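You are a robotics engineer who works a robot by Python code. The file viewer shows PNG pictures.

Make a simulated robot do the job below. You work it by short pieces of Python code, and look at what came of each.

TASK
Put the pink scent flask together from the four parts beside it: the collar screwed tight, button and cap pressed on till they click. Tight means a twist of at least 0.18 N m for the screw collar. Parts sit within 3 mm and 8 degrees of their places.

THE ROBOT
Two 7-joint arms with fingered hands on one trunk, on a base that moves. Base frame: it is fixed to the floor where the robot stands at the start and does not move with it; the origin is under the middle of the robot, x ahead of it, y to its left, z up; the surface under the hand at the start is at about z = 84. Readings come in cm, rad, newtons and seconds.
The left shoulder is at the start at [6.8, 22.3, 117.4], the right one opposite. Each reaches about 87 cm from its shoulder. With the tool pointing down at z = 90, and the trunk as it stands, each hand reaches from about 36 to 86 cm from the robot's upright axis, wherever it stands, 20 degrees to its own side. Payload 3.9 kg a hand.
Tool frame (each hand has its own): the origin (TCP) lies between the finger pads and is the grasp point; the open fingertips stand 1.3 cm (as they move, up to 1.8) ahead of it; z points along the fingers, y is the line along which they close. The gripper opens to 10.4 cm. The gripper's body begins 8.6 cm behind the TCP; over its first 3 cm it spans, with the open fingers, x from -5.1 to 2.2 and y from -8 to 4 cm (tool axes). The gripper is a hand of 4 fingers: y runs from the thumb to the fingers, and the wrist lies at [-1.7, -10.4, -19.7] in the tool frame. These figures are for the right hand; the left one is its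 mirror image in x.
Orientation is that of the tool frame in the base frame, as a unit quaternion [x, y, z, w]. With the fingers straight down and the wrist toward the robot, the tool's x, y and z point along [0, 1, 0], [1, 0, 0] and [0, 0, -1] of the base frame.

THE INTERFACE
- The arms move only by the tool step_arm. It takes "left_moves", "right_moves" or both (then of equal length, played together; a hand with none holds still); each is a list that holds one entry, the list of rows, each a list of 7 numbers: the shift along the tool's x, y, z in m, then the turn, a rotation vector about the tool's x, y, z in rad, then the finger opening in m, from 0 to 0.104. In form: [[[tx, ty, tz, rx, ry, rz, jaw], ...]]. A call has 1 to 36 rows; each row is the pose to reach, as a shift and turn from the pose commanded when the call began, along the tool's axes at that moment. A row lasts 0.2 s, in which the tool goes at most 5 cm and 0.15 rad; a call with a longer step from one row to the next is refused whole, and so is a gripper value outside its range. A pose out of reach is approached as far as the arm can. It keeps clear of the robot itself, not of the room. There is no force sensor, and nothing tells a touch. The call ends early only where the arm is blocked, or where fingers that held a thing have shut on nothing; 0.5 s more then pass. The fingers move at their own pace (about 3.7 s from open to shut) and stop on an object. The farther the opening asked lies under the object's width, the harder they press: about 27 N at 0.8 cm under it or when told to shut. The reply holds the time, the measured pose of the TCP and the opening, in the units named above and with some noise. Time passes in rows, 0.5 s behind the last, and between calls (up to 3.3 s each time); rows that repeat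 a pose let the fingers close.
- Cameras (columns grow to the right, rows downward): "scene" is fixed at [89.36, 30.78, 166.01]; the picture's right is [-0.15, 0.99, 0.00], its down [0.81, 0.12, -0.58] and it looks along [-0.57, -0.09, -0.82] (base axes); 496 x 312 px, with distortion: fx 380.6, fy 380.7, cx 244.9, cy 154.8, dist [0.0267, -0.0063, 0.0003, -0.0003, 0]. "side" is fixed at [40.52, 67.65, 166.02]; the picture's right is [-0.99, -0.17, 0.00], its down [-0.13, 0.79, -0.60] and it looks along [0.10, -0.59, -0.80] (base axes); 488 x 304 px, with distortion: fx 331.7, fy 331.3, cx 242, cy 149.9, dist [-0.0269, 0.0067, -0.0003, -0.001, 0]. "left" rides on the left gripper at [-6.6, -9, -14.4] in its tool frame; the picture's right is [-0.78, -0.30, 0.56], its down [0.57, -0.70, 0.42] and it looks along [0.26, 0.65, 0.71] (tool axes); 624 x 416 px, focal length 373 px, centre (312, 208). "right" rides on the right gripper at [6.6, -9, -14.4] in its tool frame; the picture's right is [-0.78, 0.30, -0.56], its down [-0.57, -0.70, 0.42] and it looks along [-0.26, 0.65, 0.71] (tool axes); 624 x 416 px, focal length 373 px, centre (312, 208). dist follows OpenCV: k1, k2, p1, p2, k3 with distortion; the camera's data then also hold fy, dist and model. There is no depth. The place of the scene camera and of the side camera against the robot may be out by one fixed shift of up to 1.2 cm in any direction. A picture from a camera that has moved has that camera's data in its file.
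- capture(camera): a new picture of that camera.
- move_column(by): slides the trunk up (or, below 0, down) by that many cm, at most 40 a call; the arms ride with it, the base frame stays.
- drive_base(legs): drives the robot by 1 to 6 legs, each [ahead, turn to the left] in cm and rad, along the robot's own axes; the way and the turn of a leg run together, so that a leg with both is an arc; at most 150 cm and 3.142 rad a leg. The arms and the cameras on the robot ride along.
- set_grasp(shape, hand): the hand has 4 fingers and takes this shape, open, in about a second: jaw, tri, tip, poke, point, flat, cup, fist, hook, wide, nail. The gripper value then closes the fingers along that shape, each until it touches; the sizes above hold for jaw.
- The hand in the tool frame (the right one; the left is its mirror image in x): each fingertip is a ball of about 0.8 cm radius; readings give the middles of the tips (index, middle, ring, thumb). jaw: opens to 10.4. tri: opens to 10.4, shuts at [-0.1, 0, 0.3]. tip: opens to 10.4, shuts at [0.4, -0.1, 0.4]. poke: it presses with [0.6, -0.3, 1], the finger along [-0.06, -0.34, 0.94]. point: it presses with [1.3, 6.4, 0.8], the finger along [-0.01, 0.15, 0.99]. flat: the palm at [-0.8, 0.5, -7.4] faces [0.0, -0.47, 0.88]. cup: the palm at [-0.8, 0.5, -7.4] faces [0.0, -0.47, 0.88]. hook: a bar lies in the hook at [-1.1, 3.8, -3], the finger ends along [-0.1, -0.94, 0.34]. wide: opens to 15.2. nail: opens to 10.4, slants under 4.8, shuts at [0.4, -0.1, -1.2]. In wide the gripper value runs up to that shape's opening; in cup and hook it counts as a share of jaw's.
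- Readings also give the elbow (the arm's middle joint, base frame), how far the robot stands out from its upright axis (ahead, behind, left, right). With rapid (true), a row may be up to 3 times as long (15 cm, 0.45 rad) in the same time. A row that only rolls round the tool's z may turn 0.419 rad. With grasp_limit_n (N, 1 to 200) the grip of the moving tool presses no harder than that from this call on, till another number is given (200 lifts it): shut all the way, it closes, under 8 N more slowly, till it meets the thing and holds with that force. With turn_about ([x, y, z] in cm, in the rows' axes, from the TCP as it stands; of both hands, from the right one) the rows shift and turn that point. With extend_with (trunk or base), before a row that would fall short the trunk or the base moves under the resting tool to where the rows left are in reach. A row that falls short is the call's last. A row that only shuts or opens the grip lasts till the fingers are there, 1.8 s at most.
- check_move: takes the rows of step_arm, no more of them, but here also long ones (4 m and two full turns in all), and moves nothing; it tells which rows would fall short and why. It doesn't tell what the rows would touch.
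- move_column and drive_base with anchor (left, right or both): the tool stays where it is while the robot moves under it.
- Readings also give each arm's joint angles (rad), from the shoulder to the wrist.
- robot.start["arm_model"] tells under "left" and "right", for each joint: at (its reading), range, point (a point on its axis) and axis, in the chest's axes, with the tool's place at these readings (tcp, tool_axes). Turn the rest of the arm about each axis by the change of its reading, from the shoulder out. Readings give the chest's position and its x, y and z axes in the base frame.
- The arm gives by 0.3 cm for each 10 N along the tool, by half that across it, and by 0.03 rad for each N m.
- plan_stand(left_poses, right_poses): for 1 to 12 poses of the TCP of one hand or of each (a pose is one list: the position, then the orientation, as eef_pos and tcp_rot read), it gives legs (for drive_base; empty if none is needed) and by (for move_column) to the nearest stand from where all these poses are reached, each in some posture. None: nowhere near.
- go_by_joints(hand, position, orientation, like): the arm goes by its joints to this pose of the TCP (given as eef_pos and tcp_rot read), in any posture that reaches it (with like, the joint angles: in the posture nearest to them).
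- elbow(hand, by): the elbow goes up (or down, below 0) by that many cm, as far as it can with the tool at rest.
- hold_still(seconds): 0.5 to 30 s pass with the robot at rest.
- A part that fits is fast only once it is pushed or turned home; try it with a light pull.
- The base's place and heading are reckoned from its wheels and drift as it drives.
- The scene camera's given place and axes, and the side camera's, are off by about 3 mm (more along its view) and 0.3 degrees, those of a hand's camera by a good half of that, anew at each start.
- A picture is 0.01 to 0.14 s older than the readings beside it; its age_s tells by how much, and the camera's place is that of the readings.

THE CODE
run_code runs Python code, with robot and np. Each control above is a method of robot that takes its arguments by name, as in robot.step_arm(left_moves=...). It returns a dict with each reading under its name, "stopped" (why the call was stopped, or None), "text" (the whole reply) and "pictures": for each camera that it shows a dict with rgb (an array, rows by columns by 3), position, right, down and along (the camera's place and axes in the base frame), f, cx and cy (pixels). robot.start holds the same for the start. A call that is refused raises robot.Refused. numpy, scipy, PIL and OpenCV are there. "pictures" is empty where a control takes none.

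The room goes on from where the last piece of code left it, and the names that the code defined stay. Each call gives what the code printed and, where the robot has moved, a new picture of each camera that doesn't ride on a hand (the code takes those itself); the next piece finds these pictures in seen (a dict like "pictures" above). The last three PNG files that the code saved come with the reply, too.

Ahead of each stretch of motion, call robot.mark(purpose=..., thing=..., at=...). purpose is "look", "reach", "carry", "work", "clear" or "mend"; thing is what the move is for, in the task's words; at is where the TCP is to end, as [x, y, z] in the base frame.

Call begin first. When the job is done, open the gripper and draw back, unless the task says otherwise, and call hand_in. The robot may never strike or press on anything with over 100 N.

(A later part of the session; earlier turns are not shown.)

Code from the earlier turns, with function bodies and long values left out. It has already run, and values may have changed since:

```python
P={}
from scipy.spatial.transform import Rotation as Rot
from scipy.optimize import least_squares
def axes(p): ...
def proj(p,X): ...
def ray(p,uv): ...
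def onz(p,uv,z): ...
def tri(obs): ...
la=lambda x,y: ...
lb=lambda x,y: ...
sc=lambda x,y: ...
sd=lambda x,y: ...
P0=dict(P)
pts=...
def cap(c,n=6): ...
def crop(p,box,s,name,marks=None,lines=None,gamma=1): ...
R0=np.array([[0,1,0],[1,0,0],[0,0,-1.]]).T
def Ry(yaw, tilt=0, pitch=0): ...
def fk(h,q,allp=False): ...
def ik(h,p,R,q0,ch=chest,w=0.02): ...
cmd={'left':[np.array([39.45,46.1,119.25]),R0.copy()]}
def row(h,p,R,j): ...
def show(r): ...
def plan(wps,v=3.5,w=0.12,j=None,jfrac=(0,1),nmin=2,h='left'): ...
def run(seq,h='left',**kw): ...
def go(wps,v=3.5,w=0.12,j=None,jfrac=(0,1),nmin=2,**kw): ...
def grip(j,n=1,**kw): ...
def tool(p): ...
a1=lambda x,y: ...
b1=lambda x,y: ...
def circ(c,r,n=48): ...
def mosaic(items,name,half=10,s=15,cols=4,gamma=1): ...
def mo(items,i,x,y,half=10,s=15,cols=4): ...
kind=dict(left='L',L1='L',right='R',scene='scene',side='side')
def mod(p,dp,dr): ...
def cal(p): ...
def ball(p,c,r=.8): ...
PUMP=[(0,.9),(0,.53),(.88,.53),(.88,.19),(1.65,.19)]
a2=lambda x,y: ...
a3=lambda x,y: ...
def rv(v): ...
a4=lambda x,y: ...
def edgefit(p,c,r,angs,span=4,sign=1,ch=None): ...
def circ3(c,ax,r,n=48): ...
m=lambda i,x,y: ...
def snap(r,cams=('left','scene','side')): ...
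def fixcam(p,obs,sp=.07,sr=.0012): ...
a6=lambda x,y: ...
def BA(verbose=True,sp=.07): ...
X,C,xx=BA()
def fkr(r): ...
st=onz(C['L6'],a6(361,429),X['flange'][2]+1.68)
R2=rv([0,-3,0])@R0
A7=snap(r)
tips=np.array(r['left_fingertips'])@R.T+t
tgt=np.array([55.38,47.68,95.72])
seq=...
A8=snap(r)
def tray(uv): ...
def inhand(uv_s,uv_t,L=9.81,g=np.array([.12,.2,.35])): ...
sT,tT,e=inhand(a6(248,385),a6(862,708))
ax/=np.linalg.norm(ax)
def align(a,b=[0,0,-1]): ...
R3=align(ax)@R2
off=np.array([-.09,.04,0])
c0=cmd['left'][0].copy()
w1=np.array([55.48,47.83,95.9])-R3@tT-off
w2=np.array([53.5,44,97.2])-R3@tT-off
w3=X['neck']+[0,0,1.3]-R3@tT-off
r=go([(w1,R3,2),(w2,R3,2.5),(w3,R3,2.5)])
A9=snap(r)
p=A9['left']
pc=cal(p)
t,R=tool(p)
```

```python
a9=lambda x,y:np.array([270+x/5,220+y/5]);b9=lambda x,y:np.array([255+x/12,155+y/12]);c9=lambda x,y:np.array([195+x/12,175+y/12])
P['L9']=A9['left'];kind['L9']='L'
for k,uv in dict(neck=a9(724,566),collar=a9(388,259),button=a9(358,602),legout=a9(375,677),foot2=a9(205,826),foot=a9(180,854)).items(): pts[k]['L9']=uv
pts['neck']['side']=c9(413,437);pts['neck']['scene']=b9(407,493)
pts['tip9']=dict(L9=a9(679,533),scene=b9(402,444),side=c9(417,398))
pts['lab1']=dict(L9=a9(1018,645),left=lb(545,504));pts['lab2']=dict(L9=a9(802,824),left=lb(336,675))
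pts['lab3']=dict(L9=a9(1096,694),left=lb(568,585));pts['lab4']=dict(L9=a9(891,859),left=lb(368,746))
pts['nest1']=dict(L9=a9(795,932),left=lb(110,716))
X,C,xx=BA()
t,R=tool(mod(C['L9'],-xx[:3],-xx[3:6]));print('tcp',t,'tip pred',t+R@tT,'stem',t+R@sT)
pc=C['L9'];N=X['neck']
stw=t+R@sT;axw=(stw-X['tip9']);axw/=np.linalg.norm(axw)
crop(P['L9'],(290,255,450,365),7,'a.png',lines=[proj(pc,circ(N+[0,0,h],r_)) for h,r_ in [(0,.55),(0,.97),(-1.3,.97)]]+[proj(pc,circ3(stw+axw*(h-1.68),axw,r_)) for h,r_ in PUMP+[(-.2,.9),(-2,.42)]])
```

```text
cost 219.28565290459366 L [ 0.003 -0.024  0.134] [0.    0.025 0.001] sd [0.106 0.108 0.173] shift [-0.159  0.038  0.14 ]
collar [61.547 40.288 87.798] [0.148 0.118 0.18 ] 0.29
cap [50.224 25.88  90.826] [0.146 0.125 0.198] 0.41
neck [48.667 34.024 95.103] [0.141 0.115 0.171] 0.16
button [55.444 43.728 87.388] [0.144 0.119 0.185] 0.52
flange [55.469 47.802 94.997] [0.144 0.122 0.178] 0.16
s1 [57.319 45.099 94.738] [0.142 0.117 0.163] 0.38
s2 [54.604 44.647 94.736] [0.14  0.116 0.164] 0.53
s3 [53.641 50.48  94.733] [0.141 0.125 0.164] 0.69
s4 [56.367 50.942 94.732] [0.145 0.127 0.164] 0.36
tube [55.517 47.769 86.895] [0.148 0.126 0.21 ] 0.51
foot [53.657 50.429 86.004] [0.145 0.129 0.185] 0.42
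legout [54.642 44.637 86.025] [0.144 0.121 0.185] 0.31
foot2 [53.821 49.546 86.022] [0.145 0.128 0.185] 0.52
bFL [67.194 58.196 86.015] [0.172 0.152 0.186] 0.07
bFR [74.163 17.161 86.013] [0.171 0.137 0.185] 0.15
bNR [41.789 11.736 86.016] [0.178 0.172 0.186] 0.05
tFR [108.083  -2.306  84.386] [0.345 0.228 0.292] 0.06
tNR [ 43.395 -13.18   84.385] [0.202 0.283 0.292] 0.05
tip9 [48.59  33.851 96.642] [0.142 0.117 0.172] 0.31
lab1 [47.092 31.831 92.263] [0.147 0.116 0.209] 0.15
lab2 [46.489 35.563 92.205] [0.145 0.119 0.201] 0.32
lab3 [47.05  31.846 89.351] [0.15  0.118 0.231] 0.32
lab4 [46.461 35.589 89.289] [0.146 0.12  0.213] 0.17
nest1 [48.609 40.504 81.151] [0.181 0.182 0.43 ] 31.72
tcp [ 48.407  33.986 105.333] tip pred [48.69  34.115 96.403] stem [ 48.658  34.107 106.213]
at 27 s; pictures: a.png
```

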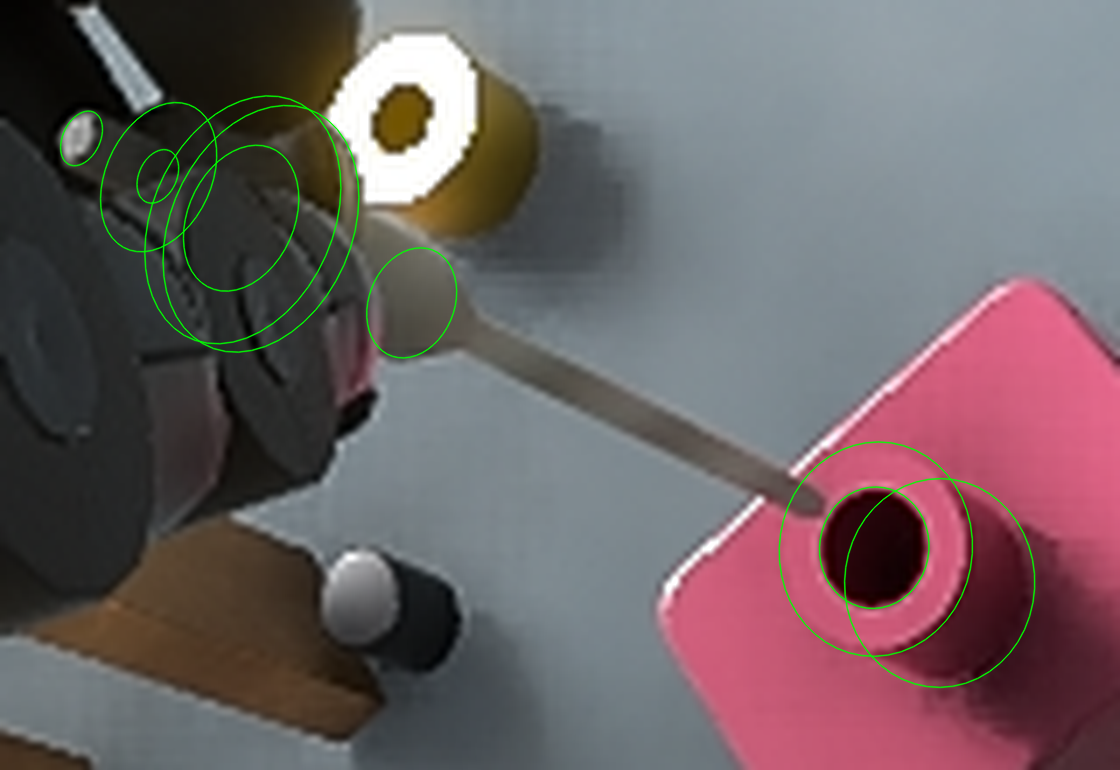

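```python
del pts['nest1']
c9_=cmd['left'][0].copy()
r=go([(c9_+[.1,.15,-1.5],R3,1.2),(c9_+[.1,.1,-7.1],R3,1.8)])
A10=snap(r);p=A10['left'];pc=cal(p);t,R=tool(p);print(fkr(r)[0]+[.035,.24,-.07])
crop(p,(270,220,500,416),5,'a.png',gamma=.8,marks=proj(pc,[X['neck']]))
crop(p,(295,255,385,335),12,'b.png',gamma=.8)
```

```text
{'stopped': None, 'time_s': 28.9, 'left_eef_pos': [48.55, 34.01, 98.29], 'left_tcp_rot': [0.706, 0.705, 0.064, 0.013], 'left_finger_gap': 0.65, 'left_fingertips': [[-0.65, 0.79, 0.42], [1.1, 0.95, 0.36], [2.98, -0.52, -6.19], [0.01, -1.06, 0.23]], 'left_joint angles': [-0.304, 1.386, 0.171, 2.435, 0.787, -1.112, 0.829], 'left_elbow': [5.38, 51.05, 112.38], 'chest position': [0.08, -0.1, 117.34], 'robot x, y, heading': [-0.14, -0.16, 0.002]}
 err pos [-0.08   0.037  0.062] err rot deg [-0.066 -0.025  0.024]
cam tcp [48.614 34.106 98.135] cmd [48.63  33.973 98.228]
[48.576 34.089 98.156]
at 29 s; pictures: scene, side, a.png, b.png
```

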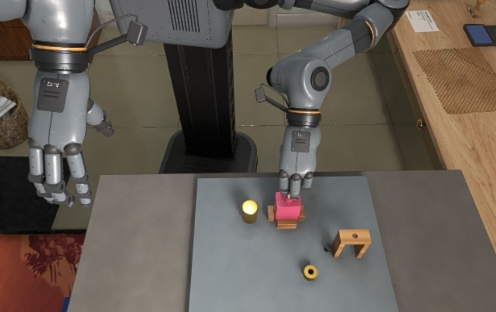

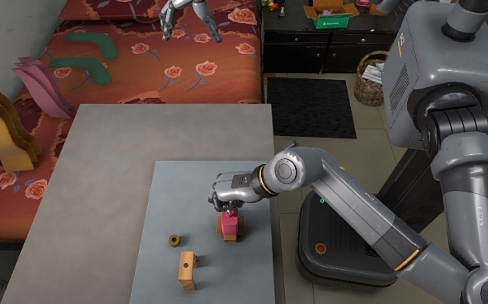

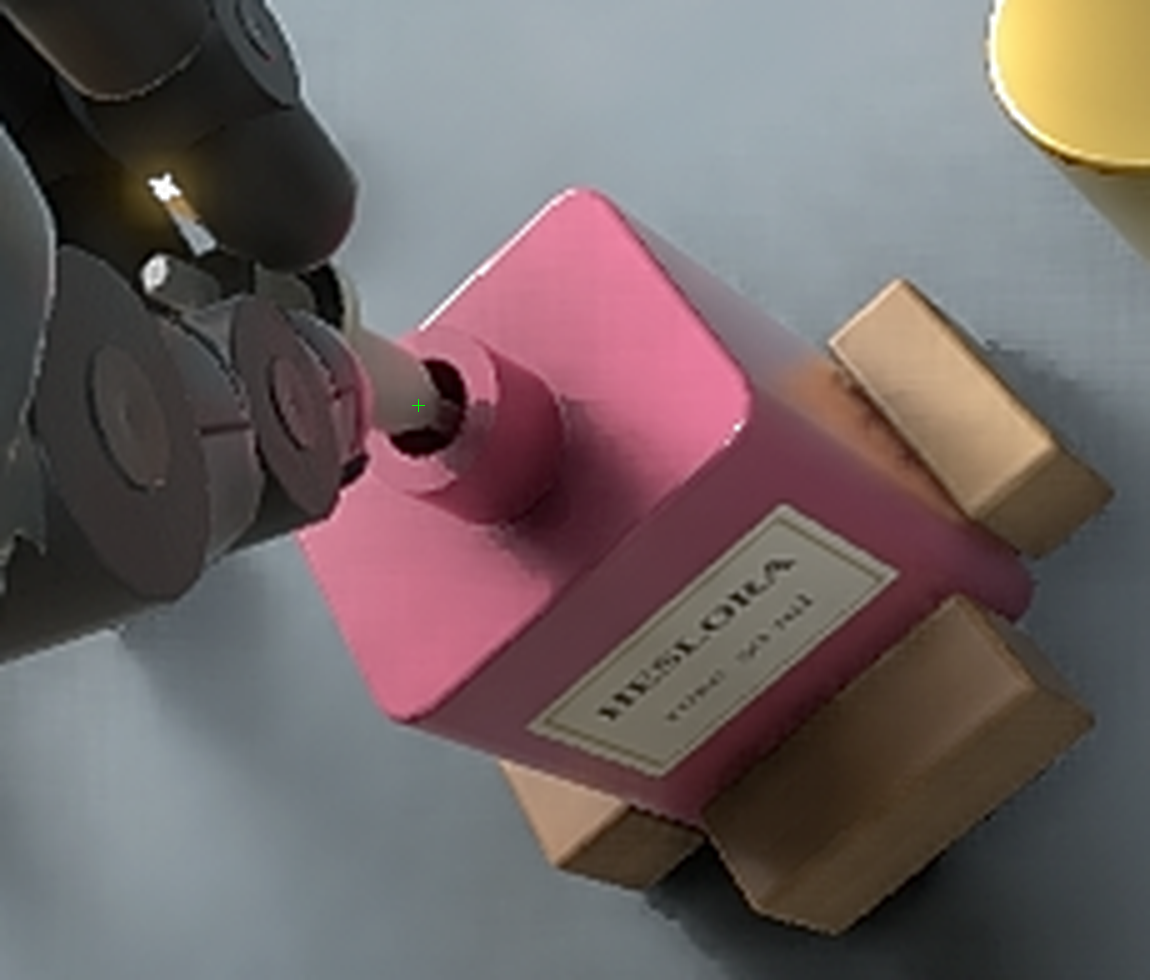

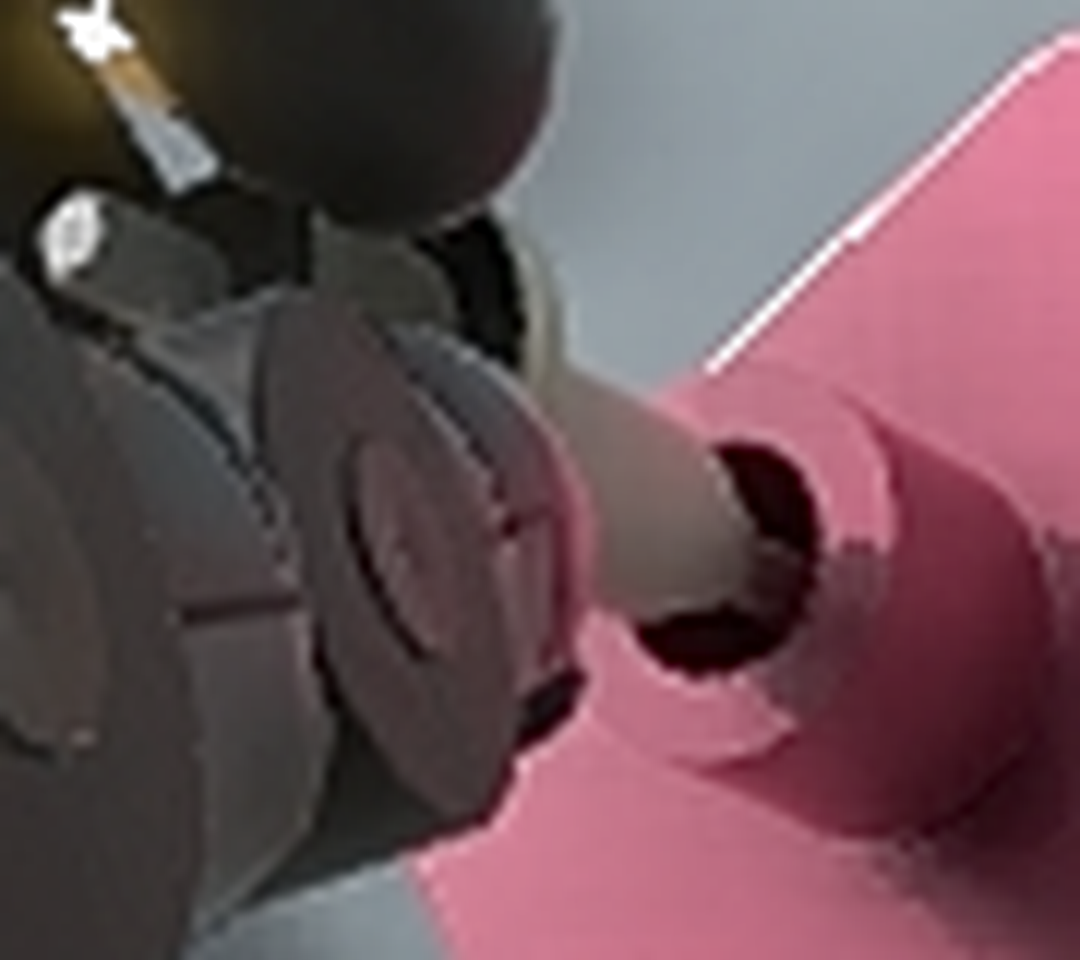

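```python
a10=a9
P['L10']=A10['left'];kind['L10']='L'
for k,uv in dict(lab1=a10(785,504),lab2=a10(526,729),lab3=a10(900,573),lab4=a10(657,777),neck=np.array([295+722/12,255+558/12])).items(): pts[k]['L10']=uv
c0=cmd['left'][0].copy();seat=np.array([c0[0],c0[1],96.02])
r=go([(seat,R3,.9)])
A11=snap(r,['left']);crop(A11['left'],(295,255,385,335),10,'a.png',gamma=.8)
assert r['left_eef_pos'][2]<96.35
robot.mark(purpose='clear',thing='pump',at=[48.6,34,100])
r=run([(seat,R3,2.4),(seat+[0,0,1],R3,3),(seat+[0,0,3],R3,3.5),(seat+[0.3,0.2,4.5],R3,4.0)])
A12=snap(r);crop(A12['left'],(300,240,460,400),6,'b.png')
```

```text
{'stopped': None, 'time_s': 29.9, 'left_eef_pos': [48.46, 33.9, 95.99], 'left_tcp_rot': [0.707, 0.704, 0.063, 0.014], 'left_finger_gap': 0.65, 'left_fingertips': [[-0.65, 0.79, 0.42], [1.1, 0.95, 0.36], [2.98, -0.52, -6.19], [0.01, -1.06, 0.23]], 'left_joint angles': [-0.311, 1.386, 0.094, 2.423, 0.709, -1.063, 0.86], 'left_elbow': [5.35, 50.96, 112.01], 'chest position': [0.08, -0.09, 117.34], 'robot x, y, heading': [-0.14, -0.16, 0.002]}
 err pos [-0.17  -0.073 -0.03 ] err rot deg [-0.219 -0.019 -0.146]
cam tcp [48.512 33.953 95.805] cmd [48.63  33.973 96.02 ]
{'stopped': None, 'time_s': 32.2, 'left_eef_pos': [48.6, 34.13, 100.45], 'left_tcp_rot': [0.707, 0.704, 0.063, 0.014], 'left_finger_gap': 3.84, 'left_fingertips': [[-0.94, 2.73, 0.4], [1.12, 2.71, 0.47], [2.96, -0.63, -5.41], [-0.01, -2.91, 0.19]], 'left_joint angles': [-0.288, 1.41, 0.232, 2.438, 0.864, -1.145, 0.815], 'left_elbow': [5.69, 51.15, 113.28], 'chest position': [0.09, -0.1, 117.34], 'robot x, y, heading': [-0.14, -0.16, 0.002]}
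 err pos [-0.33  -0.043 -0.07 ] err rot deg [-0.219 -0.019 -0.146]
cam tcp [ 48.744  34.119 100.222] cmd [ 48.93   34.173 100.52 ]
at 32 s; pictures: scene, side, a.png, b.png
```

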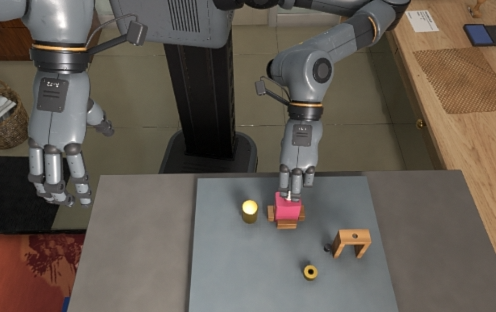

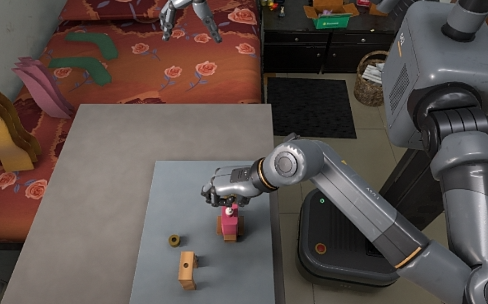

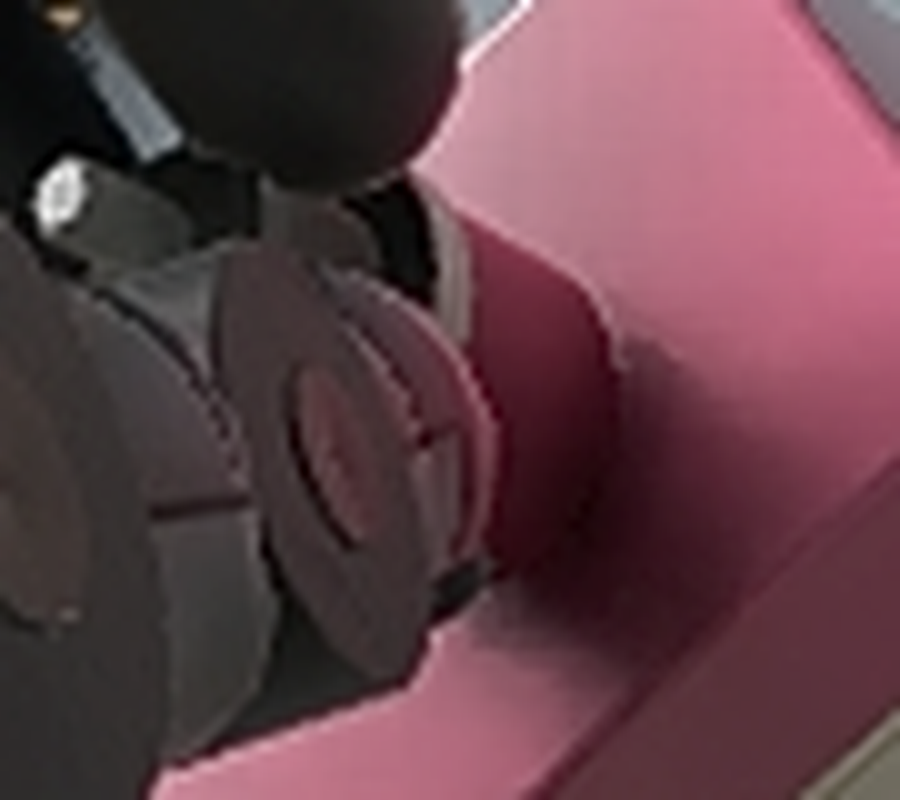

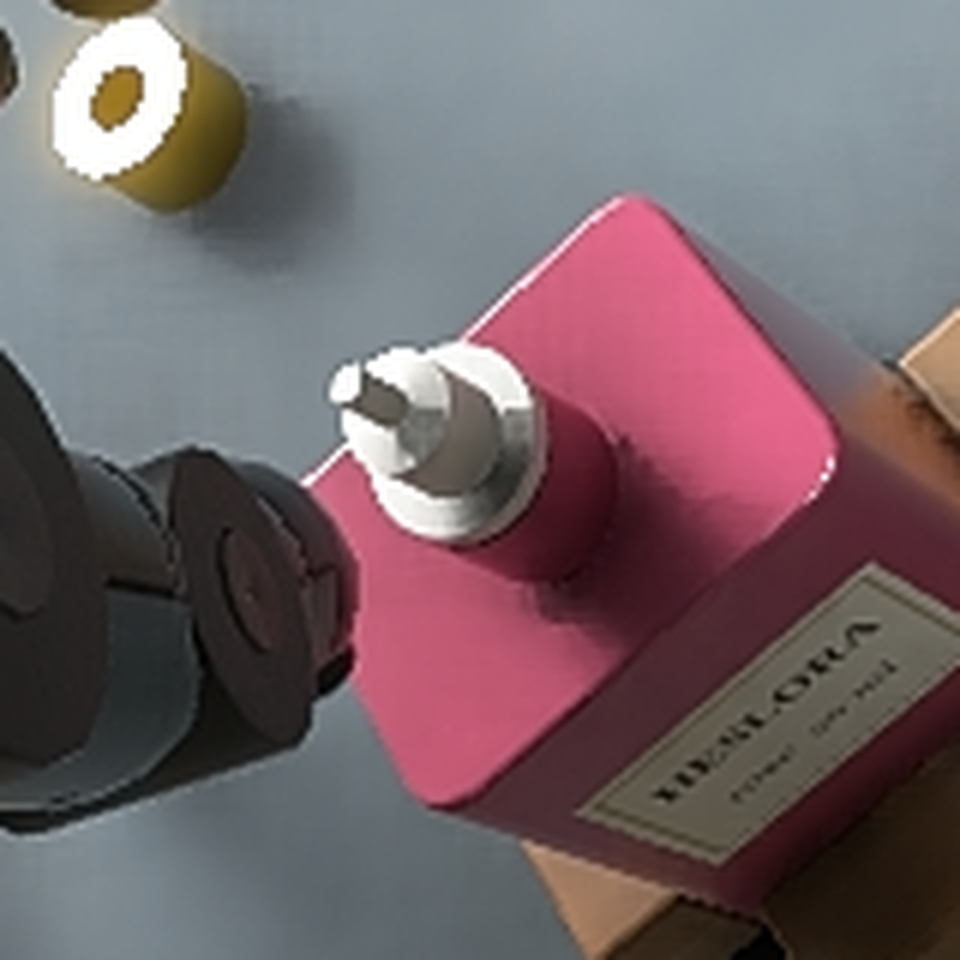

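```python
a12=lambda x,y:np.array([300+x/6,240+y/6])
P['L12']=A12['left'];kind['L12']='L'
for k,uv in dict(lab1=a12(873,561),lab2=a12(574,814),lab4=a12(720,868),collar=a12(117,97)).items(): pts[k]['L12']=uv
Rc=Ry(35);gc=np.array([.12,.12,0]);off=np.array([-.1,.04,0])
col=np.r_[X['collar'][:2],87.5]-Rc@gc-off
robot.mark(purpose='reach',thing='collar',at=[float(v) for v in col])
r=go([([56.5,37.8,99.5],Ry(20)),(col+[-.6,-.3,7],Ry(33)),(col+[0,0,2.8],Rc)],j=4.6)
A13=snap(r);p=A13['left'];pc=cal(p);print(fkr(r)[0])
crop(p,(0,0,624,416),2,'a.png',marks=proj(pc,[X[k] for k in ['collar','button','s1','s2','s3','s4','legout','bFL']]))
crop(p,(300,230,410,340),9,'b.png',lines=[proj(pc,circ(X['collar']+[0,0,h],r_)) for h,r_ in [(0,.6),(0,1.35),(-1.8,1.35)]])
```

```text
{'stopped': None, 'time_s': 34.3, 'left_eef_pos': [61.26, 40.16, 90.25], 'left_tcp_rot': [0.463, 0.886, 0.001, -0.002], 'left_finger_gap': 4.53, 'left_fingertips': [[-1.02, 3.01, 0.45], [1.03, 3.17, 0.49], [2.96, -0.63, -5.41], [0.1, -3.21, 0.31]], 'left_joint angles': [0.461, 1.189, -0.581, 1.824, 0.621, -1.321, 1.272], 'left_elbow': [18.58, 47.7, 108.38], 'chest position': [0.06, 0.02, 117.57], 'robot x, y, heading': [-0.14, -0.16, 0.002]}
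 err pos [-0.357  0.079 -0.05 ] err rot deg [ 0.208  0.15  -0.181]
cam tcp [61.205 40.301 90.31 ] cmd [61.617 40.081 90.3  ]
[61.236 40.192 90.369]
at 34 s; pictures: scene, side, a.png, b.png
```

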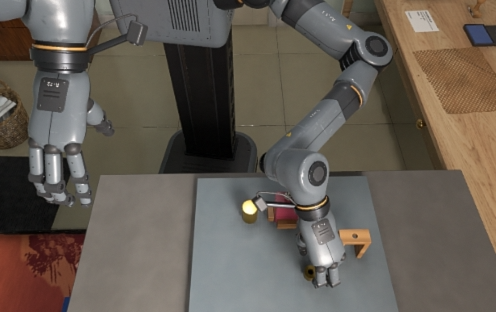

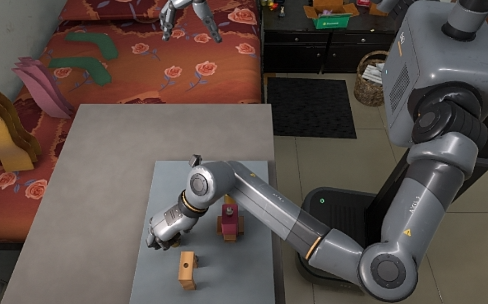

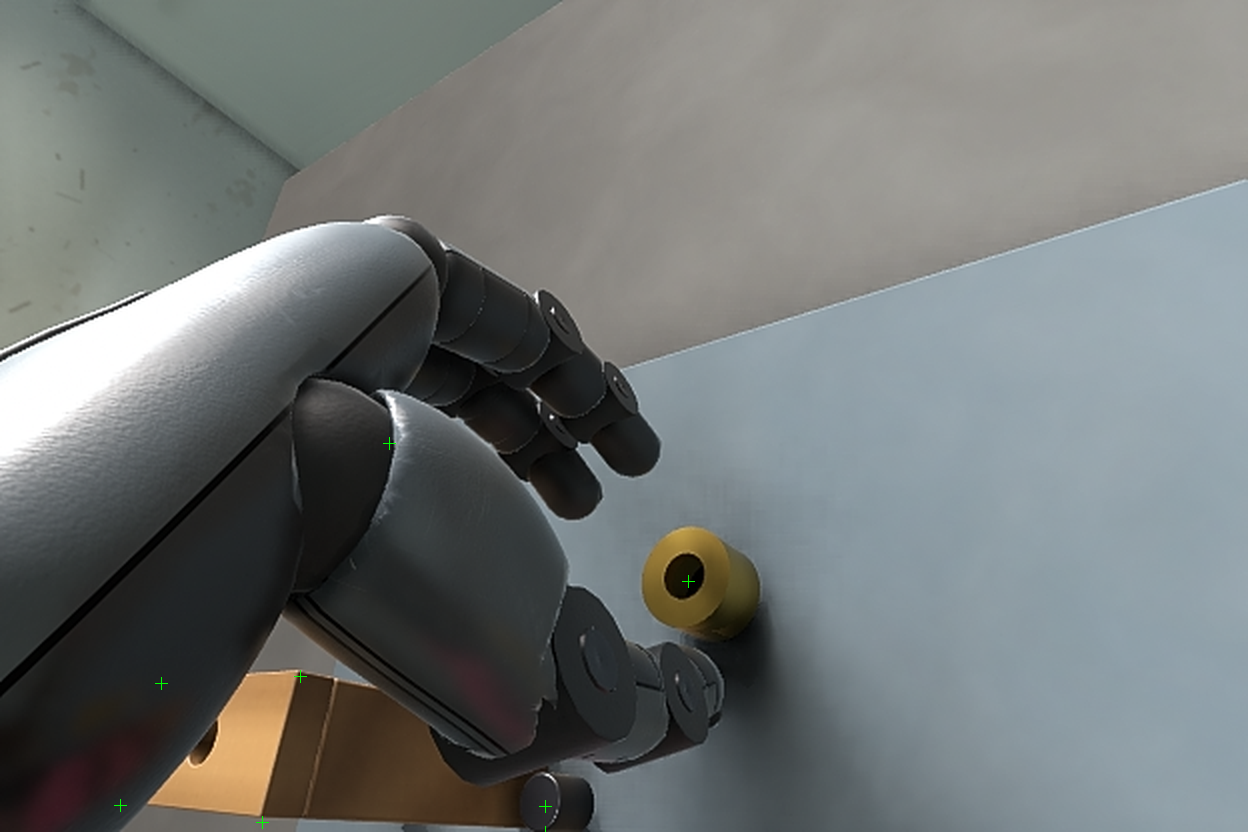

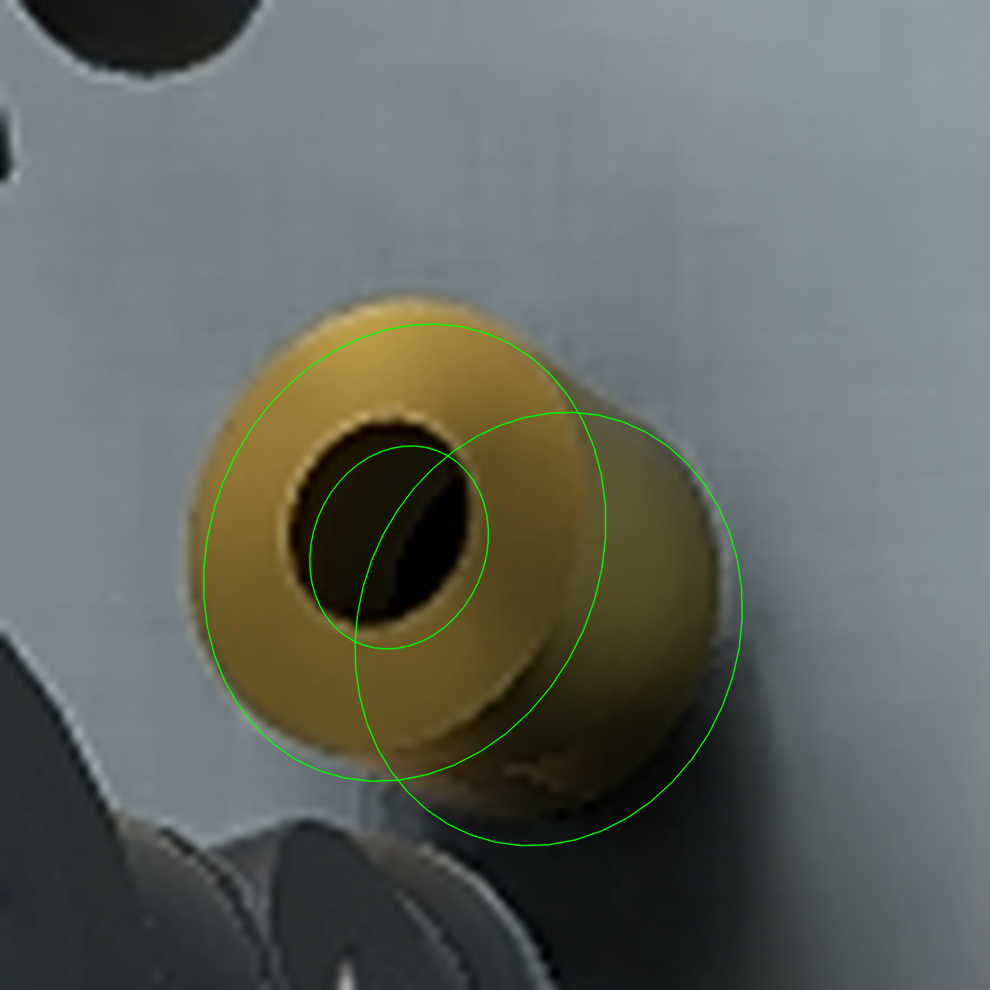

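```python
P['L13']=A13['left'];kind['L13']='L'
pts['collar']['L13']=np.array([300+380/9,230+524/9])
pts['s1']['L13']=np.array([300/2,670.5/2]);pts['s2']['L13']=np.array([262/2,816.5/2])
o,d=tray(pts['collar']['L13']);h=90.3-87.8;cT=o+d*(h-o[2])/d[2];print(cT)
dl=Rc@np.r_[(cT-gc)[:2],0];print(dl)
col=cmd['left'][0]+dl*0.9-[0,0,2.8]
seq=plan([(col,Rc)],v=1.4);seq+=[(col,Rc,0.)]*2
r=run(seq,grasp_limit_n=10)
A14=snap(r,['left']);p=A14['left'];pc=cal(p);print(fkr(r)[0])
crop(p,(270,220,390,340),8,'a.png',gamma=.7)
```

```text
[-0.178  0.438  2.5  ]
[ 0.431 -0.062  0.   ]
{'stopped': None, 'time_s': 38.0, 'left_eef_pos': [61.83, 40.17, 87.47], 'left_tcp_rot': [0.463, 0.886, 0.001, -0.002], 'left_finger_gap': 1.67, 'left_fingertips': [[-0.8, 1.02, 0.42], [1.11, 1.6, 0.41], [3.08, -0.73, -5.97], [-0.07, -2.07, 0.31]], 'left_joint angles': [0.473, 1.155, -0.641, 1.766, 0.581, -1.269, 1.292], 'left_elbow': [19.24, 46.97, 107.41], 'chest position': [-0.04, -0.0, 117.31], 'robot x, y, heading': [-0.14, -0.16, 0.002]}
 err pos [-0.175  0.145 -0.03 ] err rot deg [ 0.208  0.15  -0.181]
cam tcp [61.94  40.082 87.383] cmd [62.005 40.025 87.5  ]
[61.826 40.057 87.418]
at 38 s; pictures: scene, side, a.png
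```

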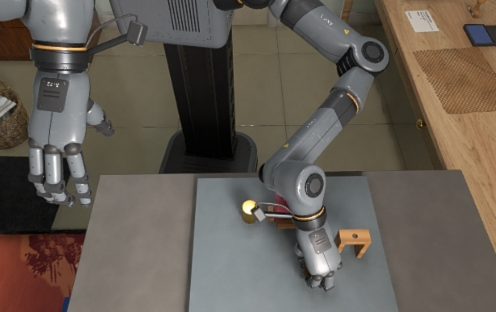

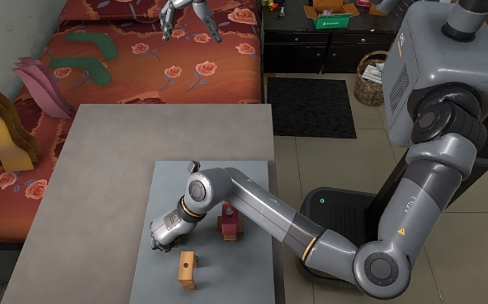

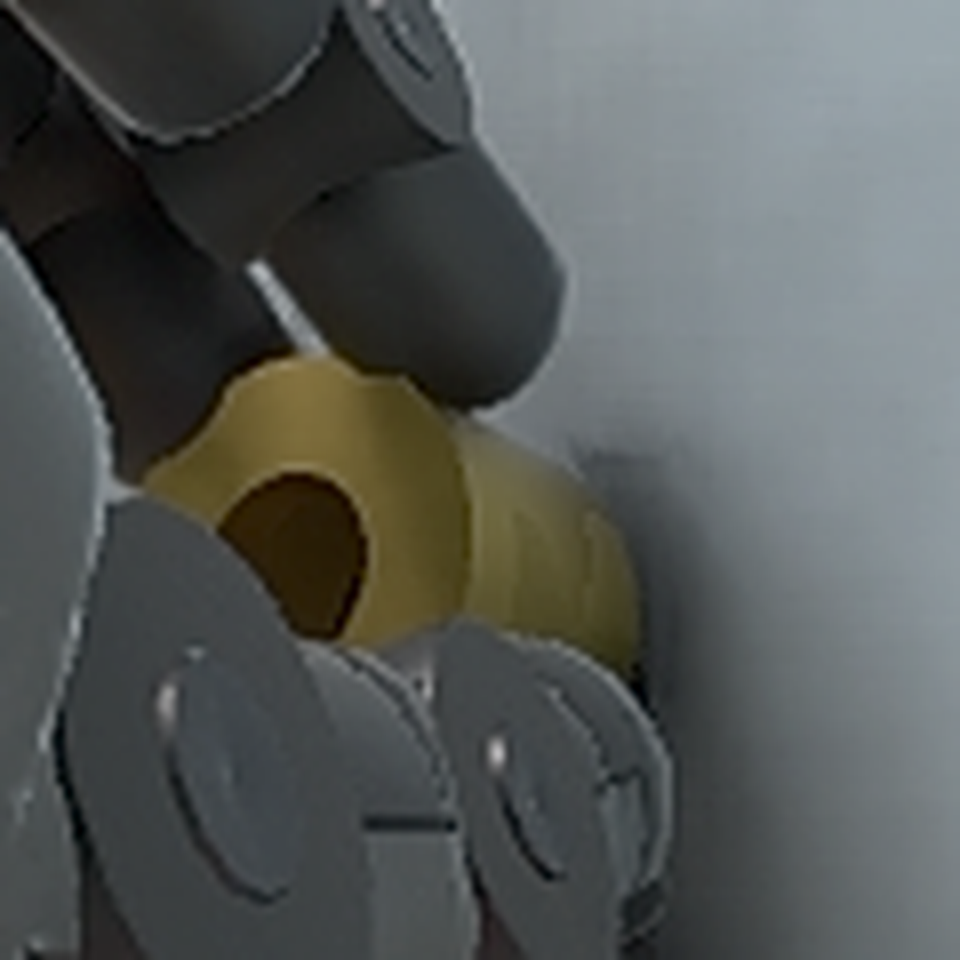

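```python
X,C,xx=BA(False)
def toolcam():
    p=P0['left'];t,R=tool(p);q=cal(p);M=axes(q)@R
    return dict(position=R.T@(q['position']-t),right=M[0],down=M[1],along=M[2],f=p['f'],cx=p['cx'],cy=p['cy'])
def cdist(cam,c,ax,r,uvs):
    Q=proj(cam,circ3(c,ax,r,181));A_=Q[:-1];D=Q[1:]-A_;out=[]
    for uv in uvs:
        s=np.clip(((uv-A_)*D).sum(1)/(D*D).sum(1),0,1);e=uv-(A_+s[:,None]*D);i=np.argmin((e*e).sum(1))
        out.append(np.linalg.norm(e[i])*np.sign(D[i,0]*e[i,1]-D[i,1]*e[i,0]))
    return np.array(out)
def fitcyl(cam,groups,c0,up,sig=(1,1,1,.2,.2),sp=.35):
    def un(x):
        a=np.array([x[3],x[4],up]);return x[:3],a/np.linalg.norm(a)
    x0=np.r_[c0,0,0]
    def f(x):
        c,a=un(x);return np.r_[(x-x0)/np.array(sig),np.concatenate([cdist(cam,c+a*h,a,r_,uv) for h,r_,uv in groups])/sp]
    s=least_squares(f,x0,loss='soft_l1',f_scale=2);sd_=np.sqrt(np.diag(np.linalg.inv(s.jac.T@s.jac)))
    print('fit',s.x,'sd',sd_,'cost',round(s.cost,1));return un(s.x)
TC=toolcam()
f14=lambda L:[np.array([270+x/8,220+y/8]) for x,y in L]
G=[(0,.61,f14([(220,528),(250,492),(300,473),(345,490),(367,540),(360,597),(338,635)])),
(0,1.35,f14([(232,385),(270,361),(310,356),(420,392),(455,445),(472,510),(468,580)])),
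(-1.8,1.35,f14([(590,485),(622,535),(639,600),(637,660)]))]
c,a=fitcyl(TC,G,[.4,-.2,-.35],-1)
c,a=fitcyl(TC,G,[.4,-.2,-.35],-1,sig=(1,1,.08,.1,.1))
COL=[(0,.61),(0,1.35),(-1.8,1.35)]
crop(A14['left'],(270,220,390,340),8,'a.png',gamma=.7,lines=[proj(TC,circ3(c+a*h,a,r_)) for h,r_ in COL])
```

```text
cost 44.36454398797835 L [-0.022  0.045  0.112] [ 0.009  0.108 -0.054] sd [0.1   0.096 0.148] shift [-0.168  0.119  0.132]
fit [ 0.638 -0.237 -0.263  0.038  0.025] sd [0.047 0.072 0.114 0.008 0.014] cost 1.4
fit [ 0.614 -0.274 -0.321  0.036  0.027] sd [0.028 0.043 0.067 0.008 0.013] cost 1.6
at 38 s; pictures: a.png
```

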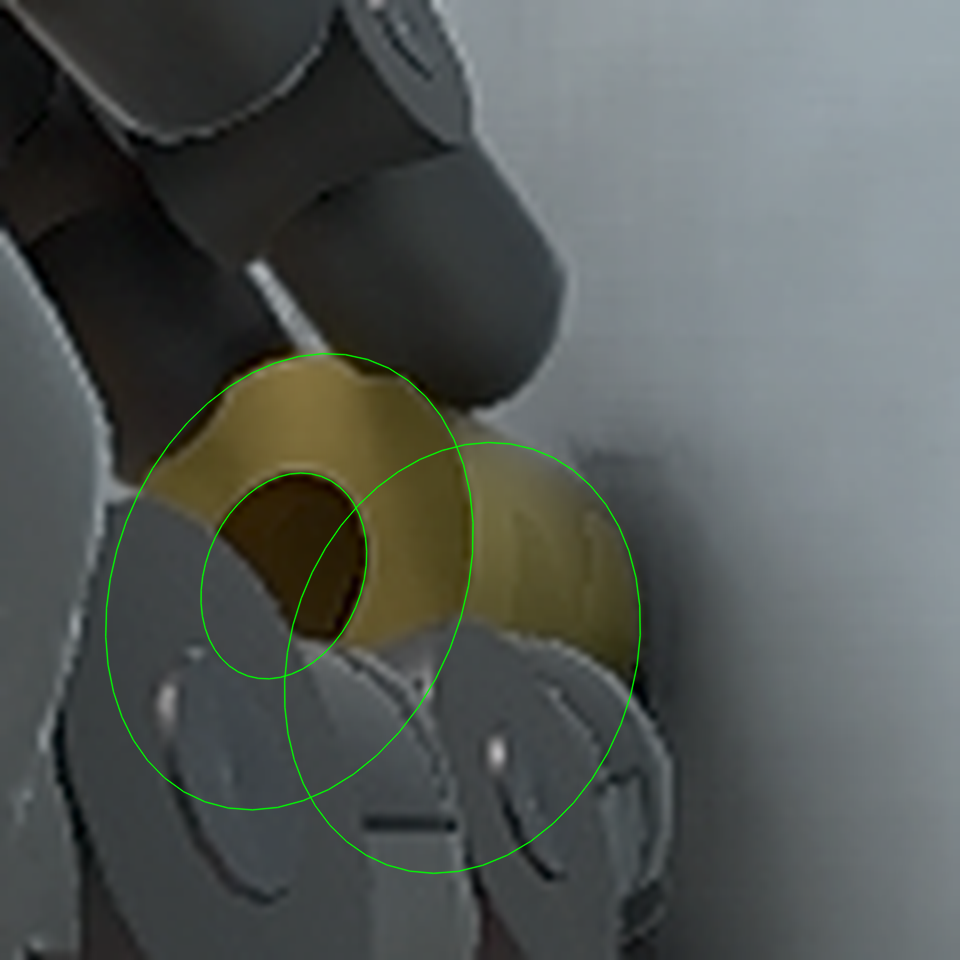

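```python
cT,aT=c,a
N=X['neck'];print(N)
def posefor(pt,yaw,cT,aT):
    R=Ry(yaw);R=align(R@aT,[0,0,1])@R if np.linalg.norm(aT[:2])>1e-6 else R
    return np.array(pt,float)-R@cT,R
rows=[row('left',cmd['left'][0]+[0,0,12],Rc,0),row('left',*posefor([N[0],N[1],100.3],75,cT,aT),0)]+[row('left',*posefor([N[0],N[1],95.8],y,cT,aT),0) for y in (75,30,-15,-60,-90)]
print(robot.check_move(left_moves=[rows])['text'])
off=np.array([-.18,.08,0])
pt,Rt=posefor([N[0],N[1],100.3],75,cT,aT);pt=pt-off
robot.mark(purpose='carry',thing='collar',at=[float(v) for v in pt-[0,0,4.3]])
c0=cmd['left'][0].copy()
r=go([(c0+[0,0,2],Rc,1.3)])
A15=snap(r,['left'])
crop(A15['left'],(270,220,390,340),8,'a.png',gamma=.7,lines=[proj(TC,circ3(c+a*h,a,r_)) for h,r_ in COL])
```

```text
[48.65 34.12 95.  ]
every row is in reach
left fingertips at the last pose, as now bent (base frame): [[47.1, 32.8, 95.1], [49.0, 32.2, 95.2], [50.7, 34.7, 101.6], [47.8, 35.9, 95.1]]
{'stopped': None, 'time_s': 39.0, 'left_eef_pos': [61.94, 40.11, 89.32], 'left_tcp_rot': [0.463, 0.886, 0.001, -0.002], 'left_finger_gap': 1.6, 'left_fingertips': [[-0.8, 1.02, 0.42], [1.11, 1.6, 0.41], [2.95, -0.4, -6.38], [0.0, -2.12, 0.37]], 'left_joint angles': [0.487, 1.173, -0.616, 1.787, 0.614, -1.3, 1.276], 'left_elbow': [19.42, 47.02, 108.05], 'chest position': [-0.04, -0.0, 117.31], 'robot x, y, heading': [-0.14, -0.16, 0.002]}
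 err pos [-0.065  0.085 -0.18 ] err rot deg [ 0.208  0.15  -0.181]
cam tcp [62.019 40.078 89.39 ] cmd [62.005 40.025 89.5  ]
at 39 s; pictures: scene, side, a.png
```

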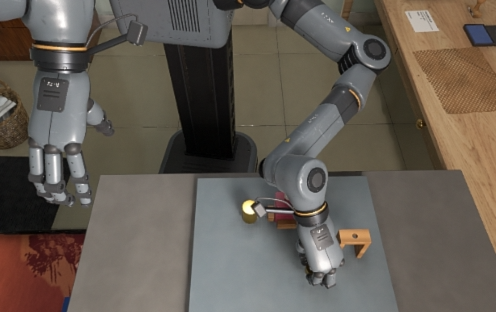

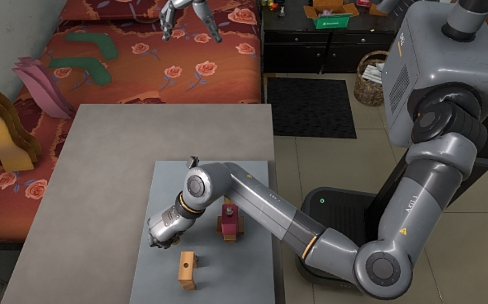

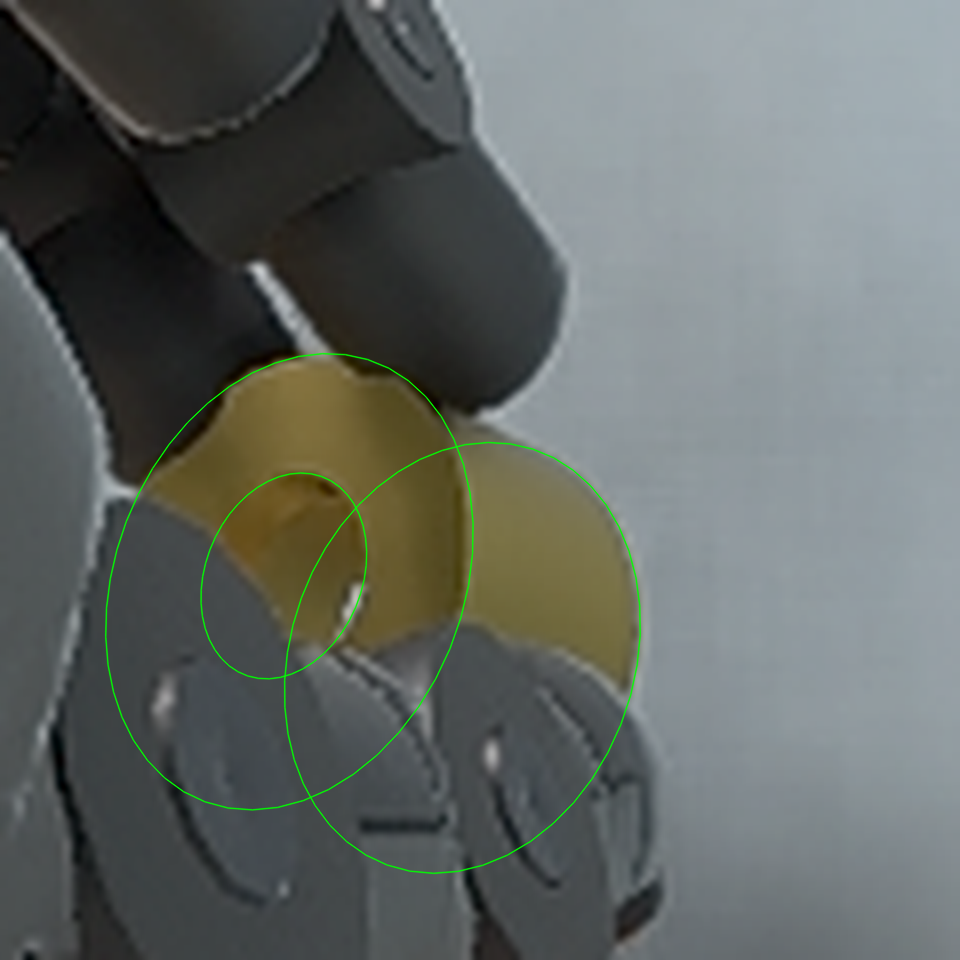

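```python
r=go([([61.3,39.4,96],Ry(40)),([56,36.5,100.6],Ry(57)),(pt,Rt)])
A16=snap(r);p=A16['left'];pc=cal(p);print(fkr(r)[0]);print(r['text'])
crop(p,(0,0,624,416),2,'a.png',marks=proj(pc,[X[k] for k in ['button','s1','s2','s3','s4','legout','bFL']]))
crop(p,(275,235,435,385),7,'b.png',gamma=.8,lines=[proj(TC,circ3(cT+aT*h,aT,r_)) for h,r_ in COL]+[proj(pc,circ(N+[0,0,h],r_)) for h,r_ in [(.23,.9),(-1.3,.95)]])
crop(p,(275,235,435,385),7,'c.png',gamma=.8)
```

```text
{'stopped': None, 'time_s': 41.0, 'left_eef_pos': [49.63, 34.31, 100.19], 'left_tcp_rot': [0.13, 0.991, 0.017, -0.015], 'left_finger_gap': 1.48, 'left_fingertips': [[-0.8, 1.02, 0.42], [1.05, 1.51, 0.4], [2.93, -0.42, -6.42], [0.0, -2.12, 0.37]], 'left_joint angles': [0.86, 1.431, -0.852, 2.262, 1.044, -2.009, 2.21], 'left_elbow': [20.79, 48.25, 117.86], 'chest position': [-0.02, -0.04, 117.1], 'robot x, y, heading': [-0.14, -0.16, 0.002]}
 err pos [0.145 0.152 0.225] err rot deg [ 0.131 -0.153  0.049]
cam tcp [49.59  34.268 99.972] cmd [49.485 34.158 99.965]
[ 49.481  34.13  100.076]
time_s: 41.0
left_eef_pos: [49.63, 34.31, 100.19]
left_tcp_rot: [0.13, 0.991, 0.017, -0.015]
left_finger_gap: 1.48
left_shape: tri
left_fingertips: [[-0.8, 1.02, 0.42], [1.05, 1.51, 0.4], [2.93, -0.42, -6.42], [0.0, -2.12, 0.37]]
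left_joint angles: [0.86, 1.431, -0.852, 2.262, 1.044, -2.009, 2.21]
left_elbow: [20.79, 48.25, 117.86]
right_eef_pos: [62.12, 4.9, 120.72]
right_tcp_rot: [0.707, 0.707, -0.001, 0.0]
right_finger_gap: 10.34
right_shape: jaw
right_fingertips: [[1.25, 5.88, 0.32], [-1.08, 6.02, 0.37], [-3.47, 5.96, 0.09], [0.0, -5.95, 0.12]]
right_joint angles: [1.766, 0.586, -0.949, 1.154, -1.998, 1.627, -2.276]
right_elbow: [36.87, -24.77, 128.02]
left joints allow a turn about the tool's z of: [5.061, -0.698]
trunk travel left (down, up): [-62.6, 31.4]
robot x, y, heading: [-0.14, -0.16, 0.002]
stands out: [69.9, 23.5, 55.1, 32.7]
chest position: [-0.02, -0.04, 117.1]
chest axes: [[1.0, 0.0, 0.0], [0.0, 1.0, -0.0001], [0.0, 0.0001, 1.0]]
at 41 s; pictures: scene, side, a.png, b.png, c.png
```

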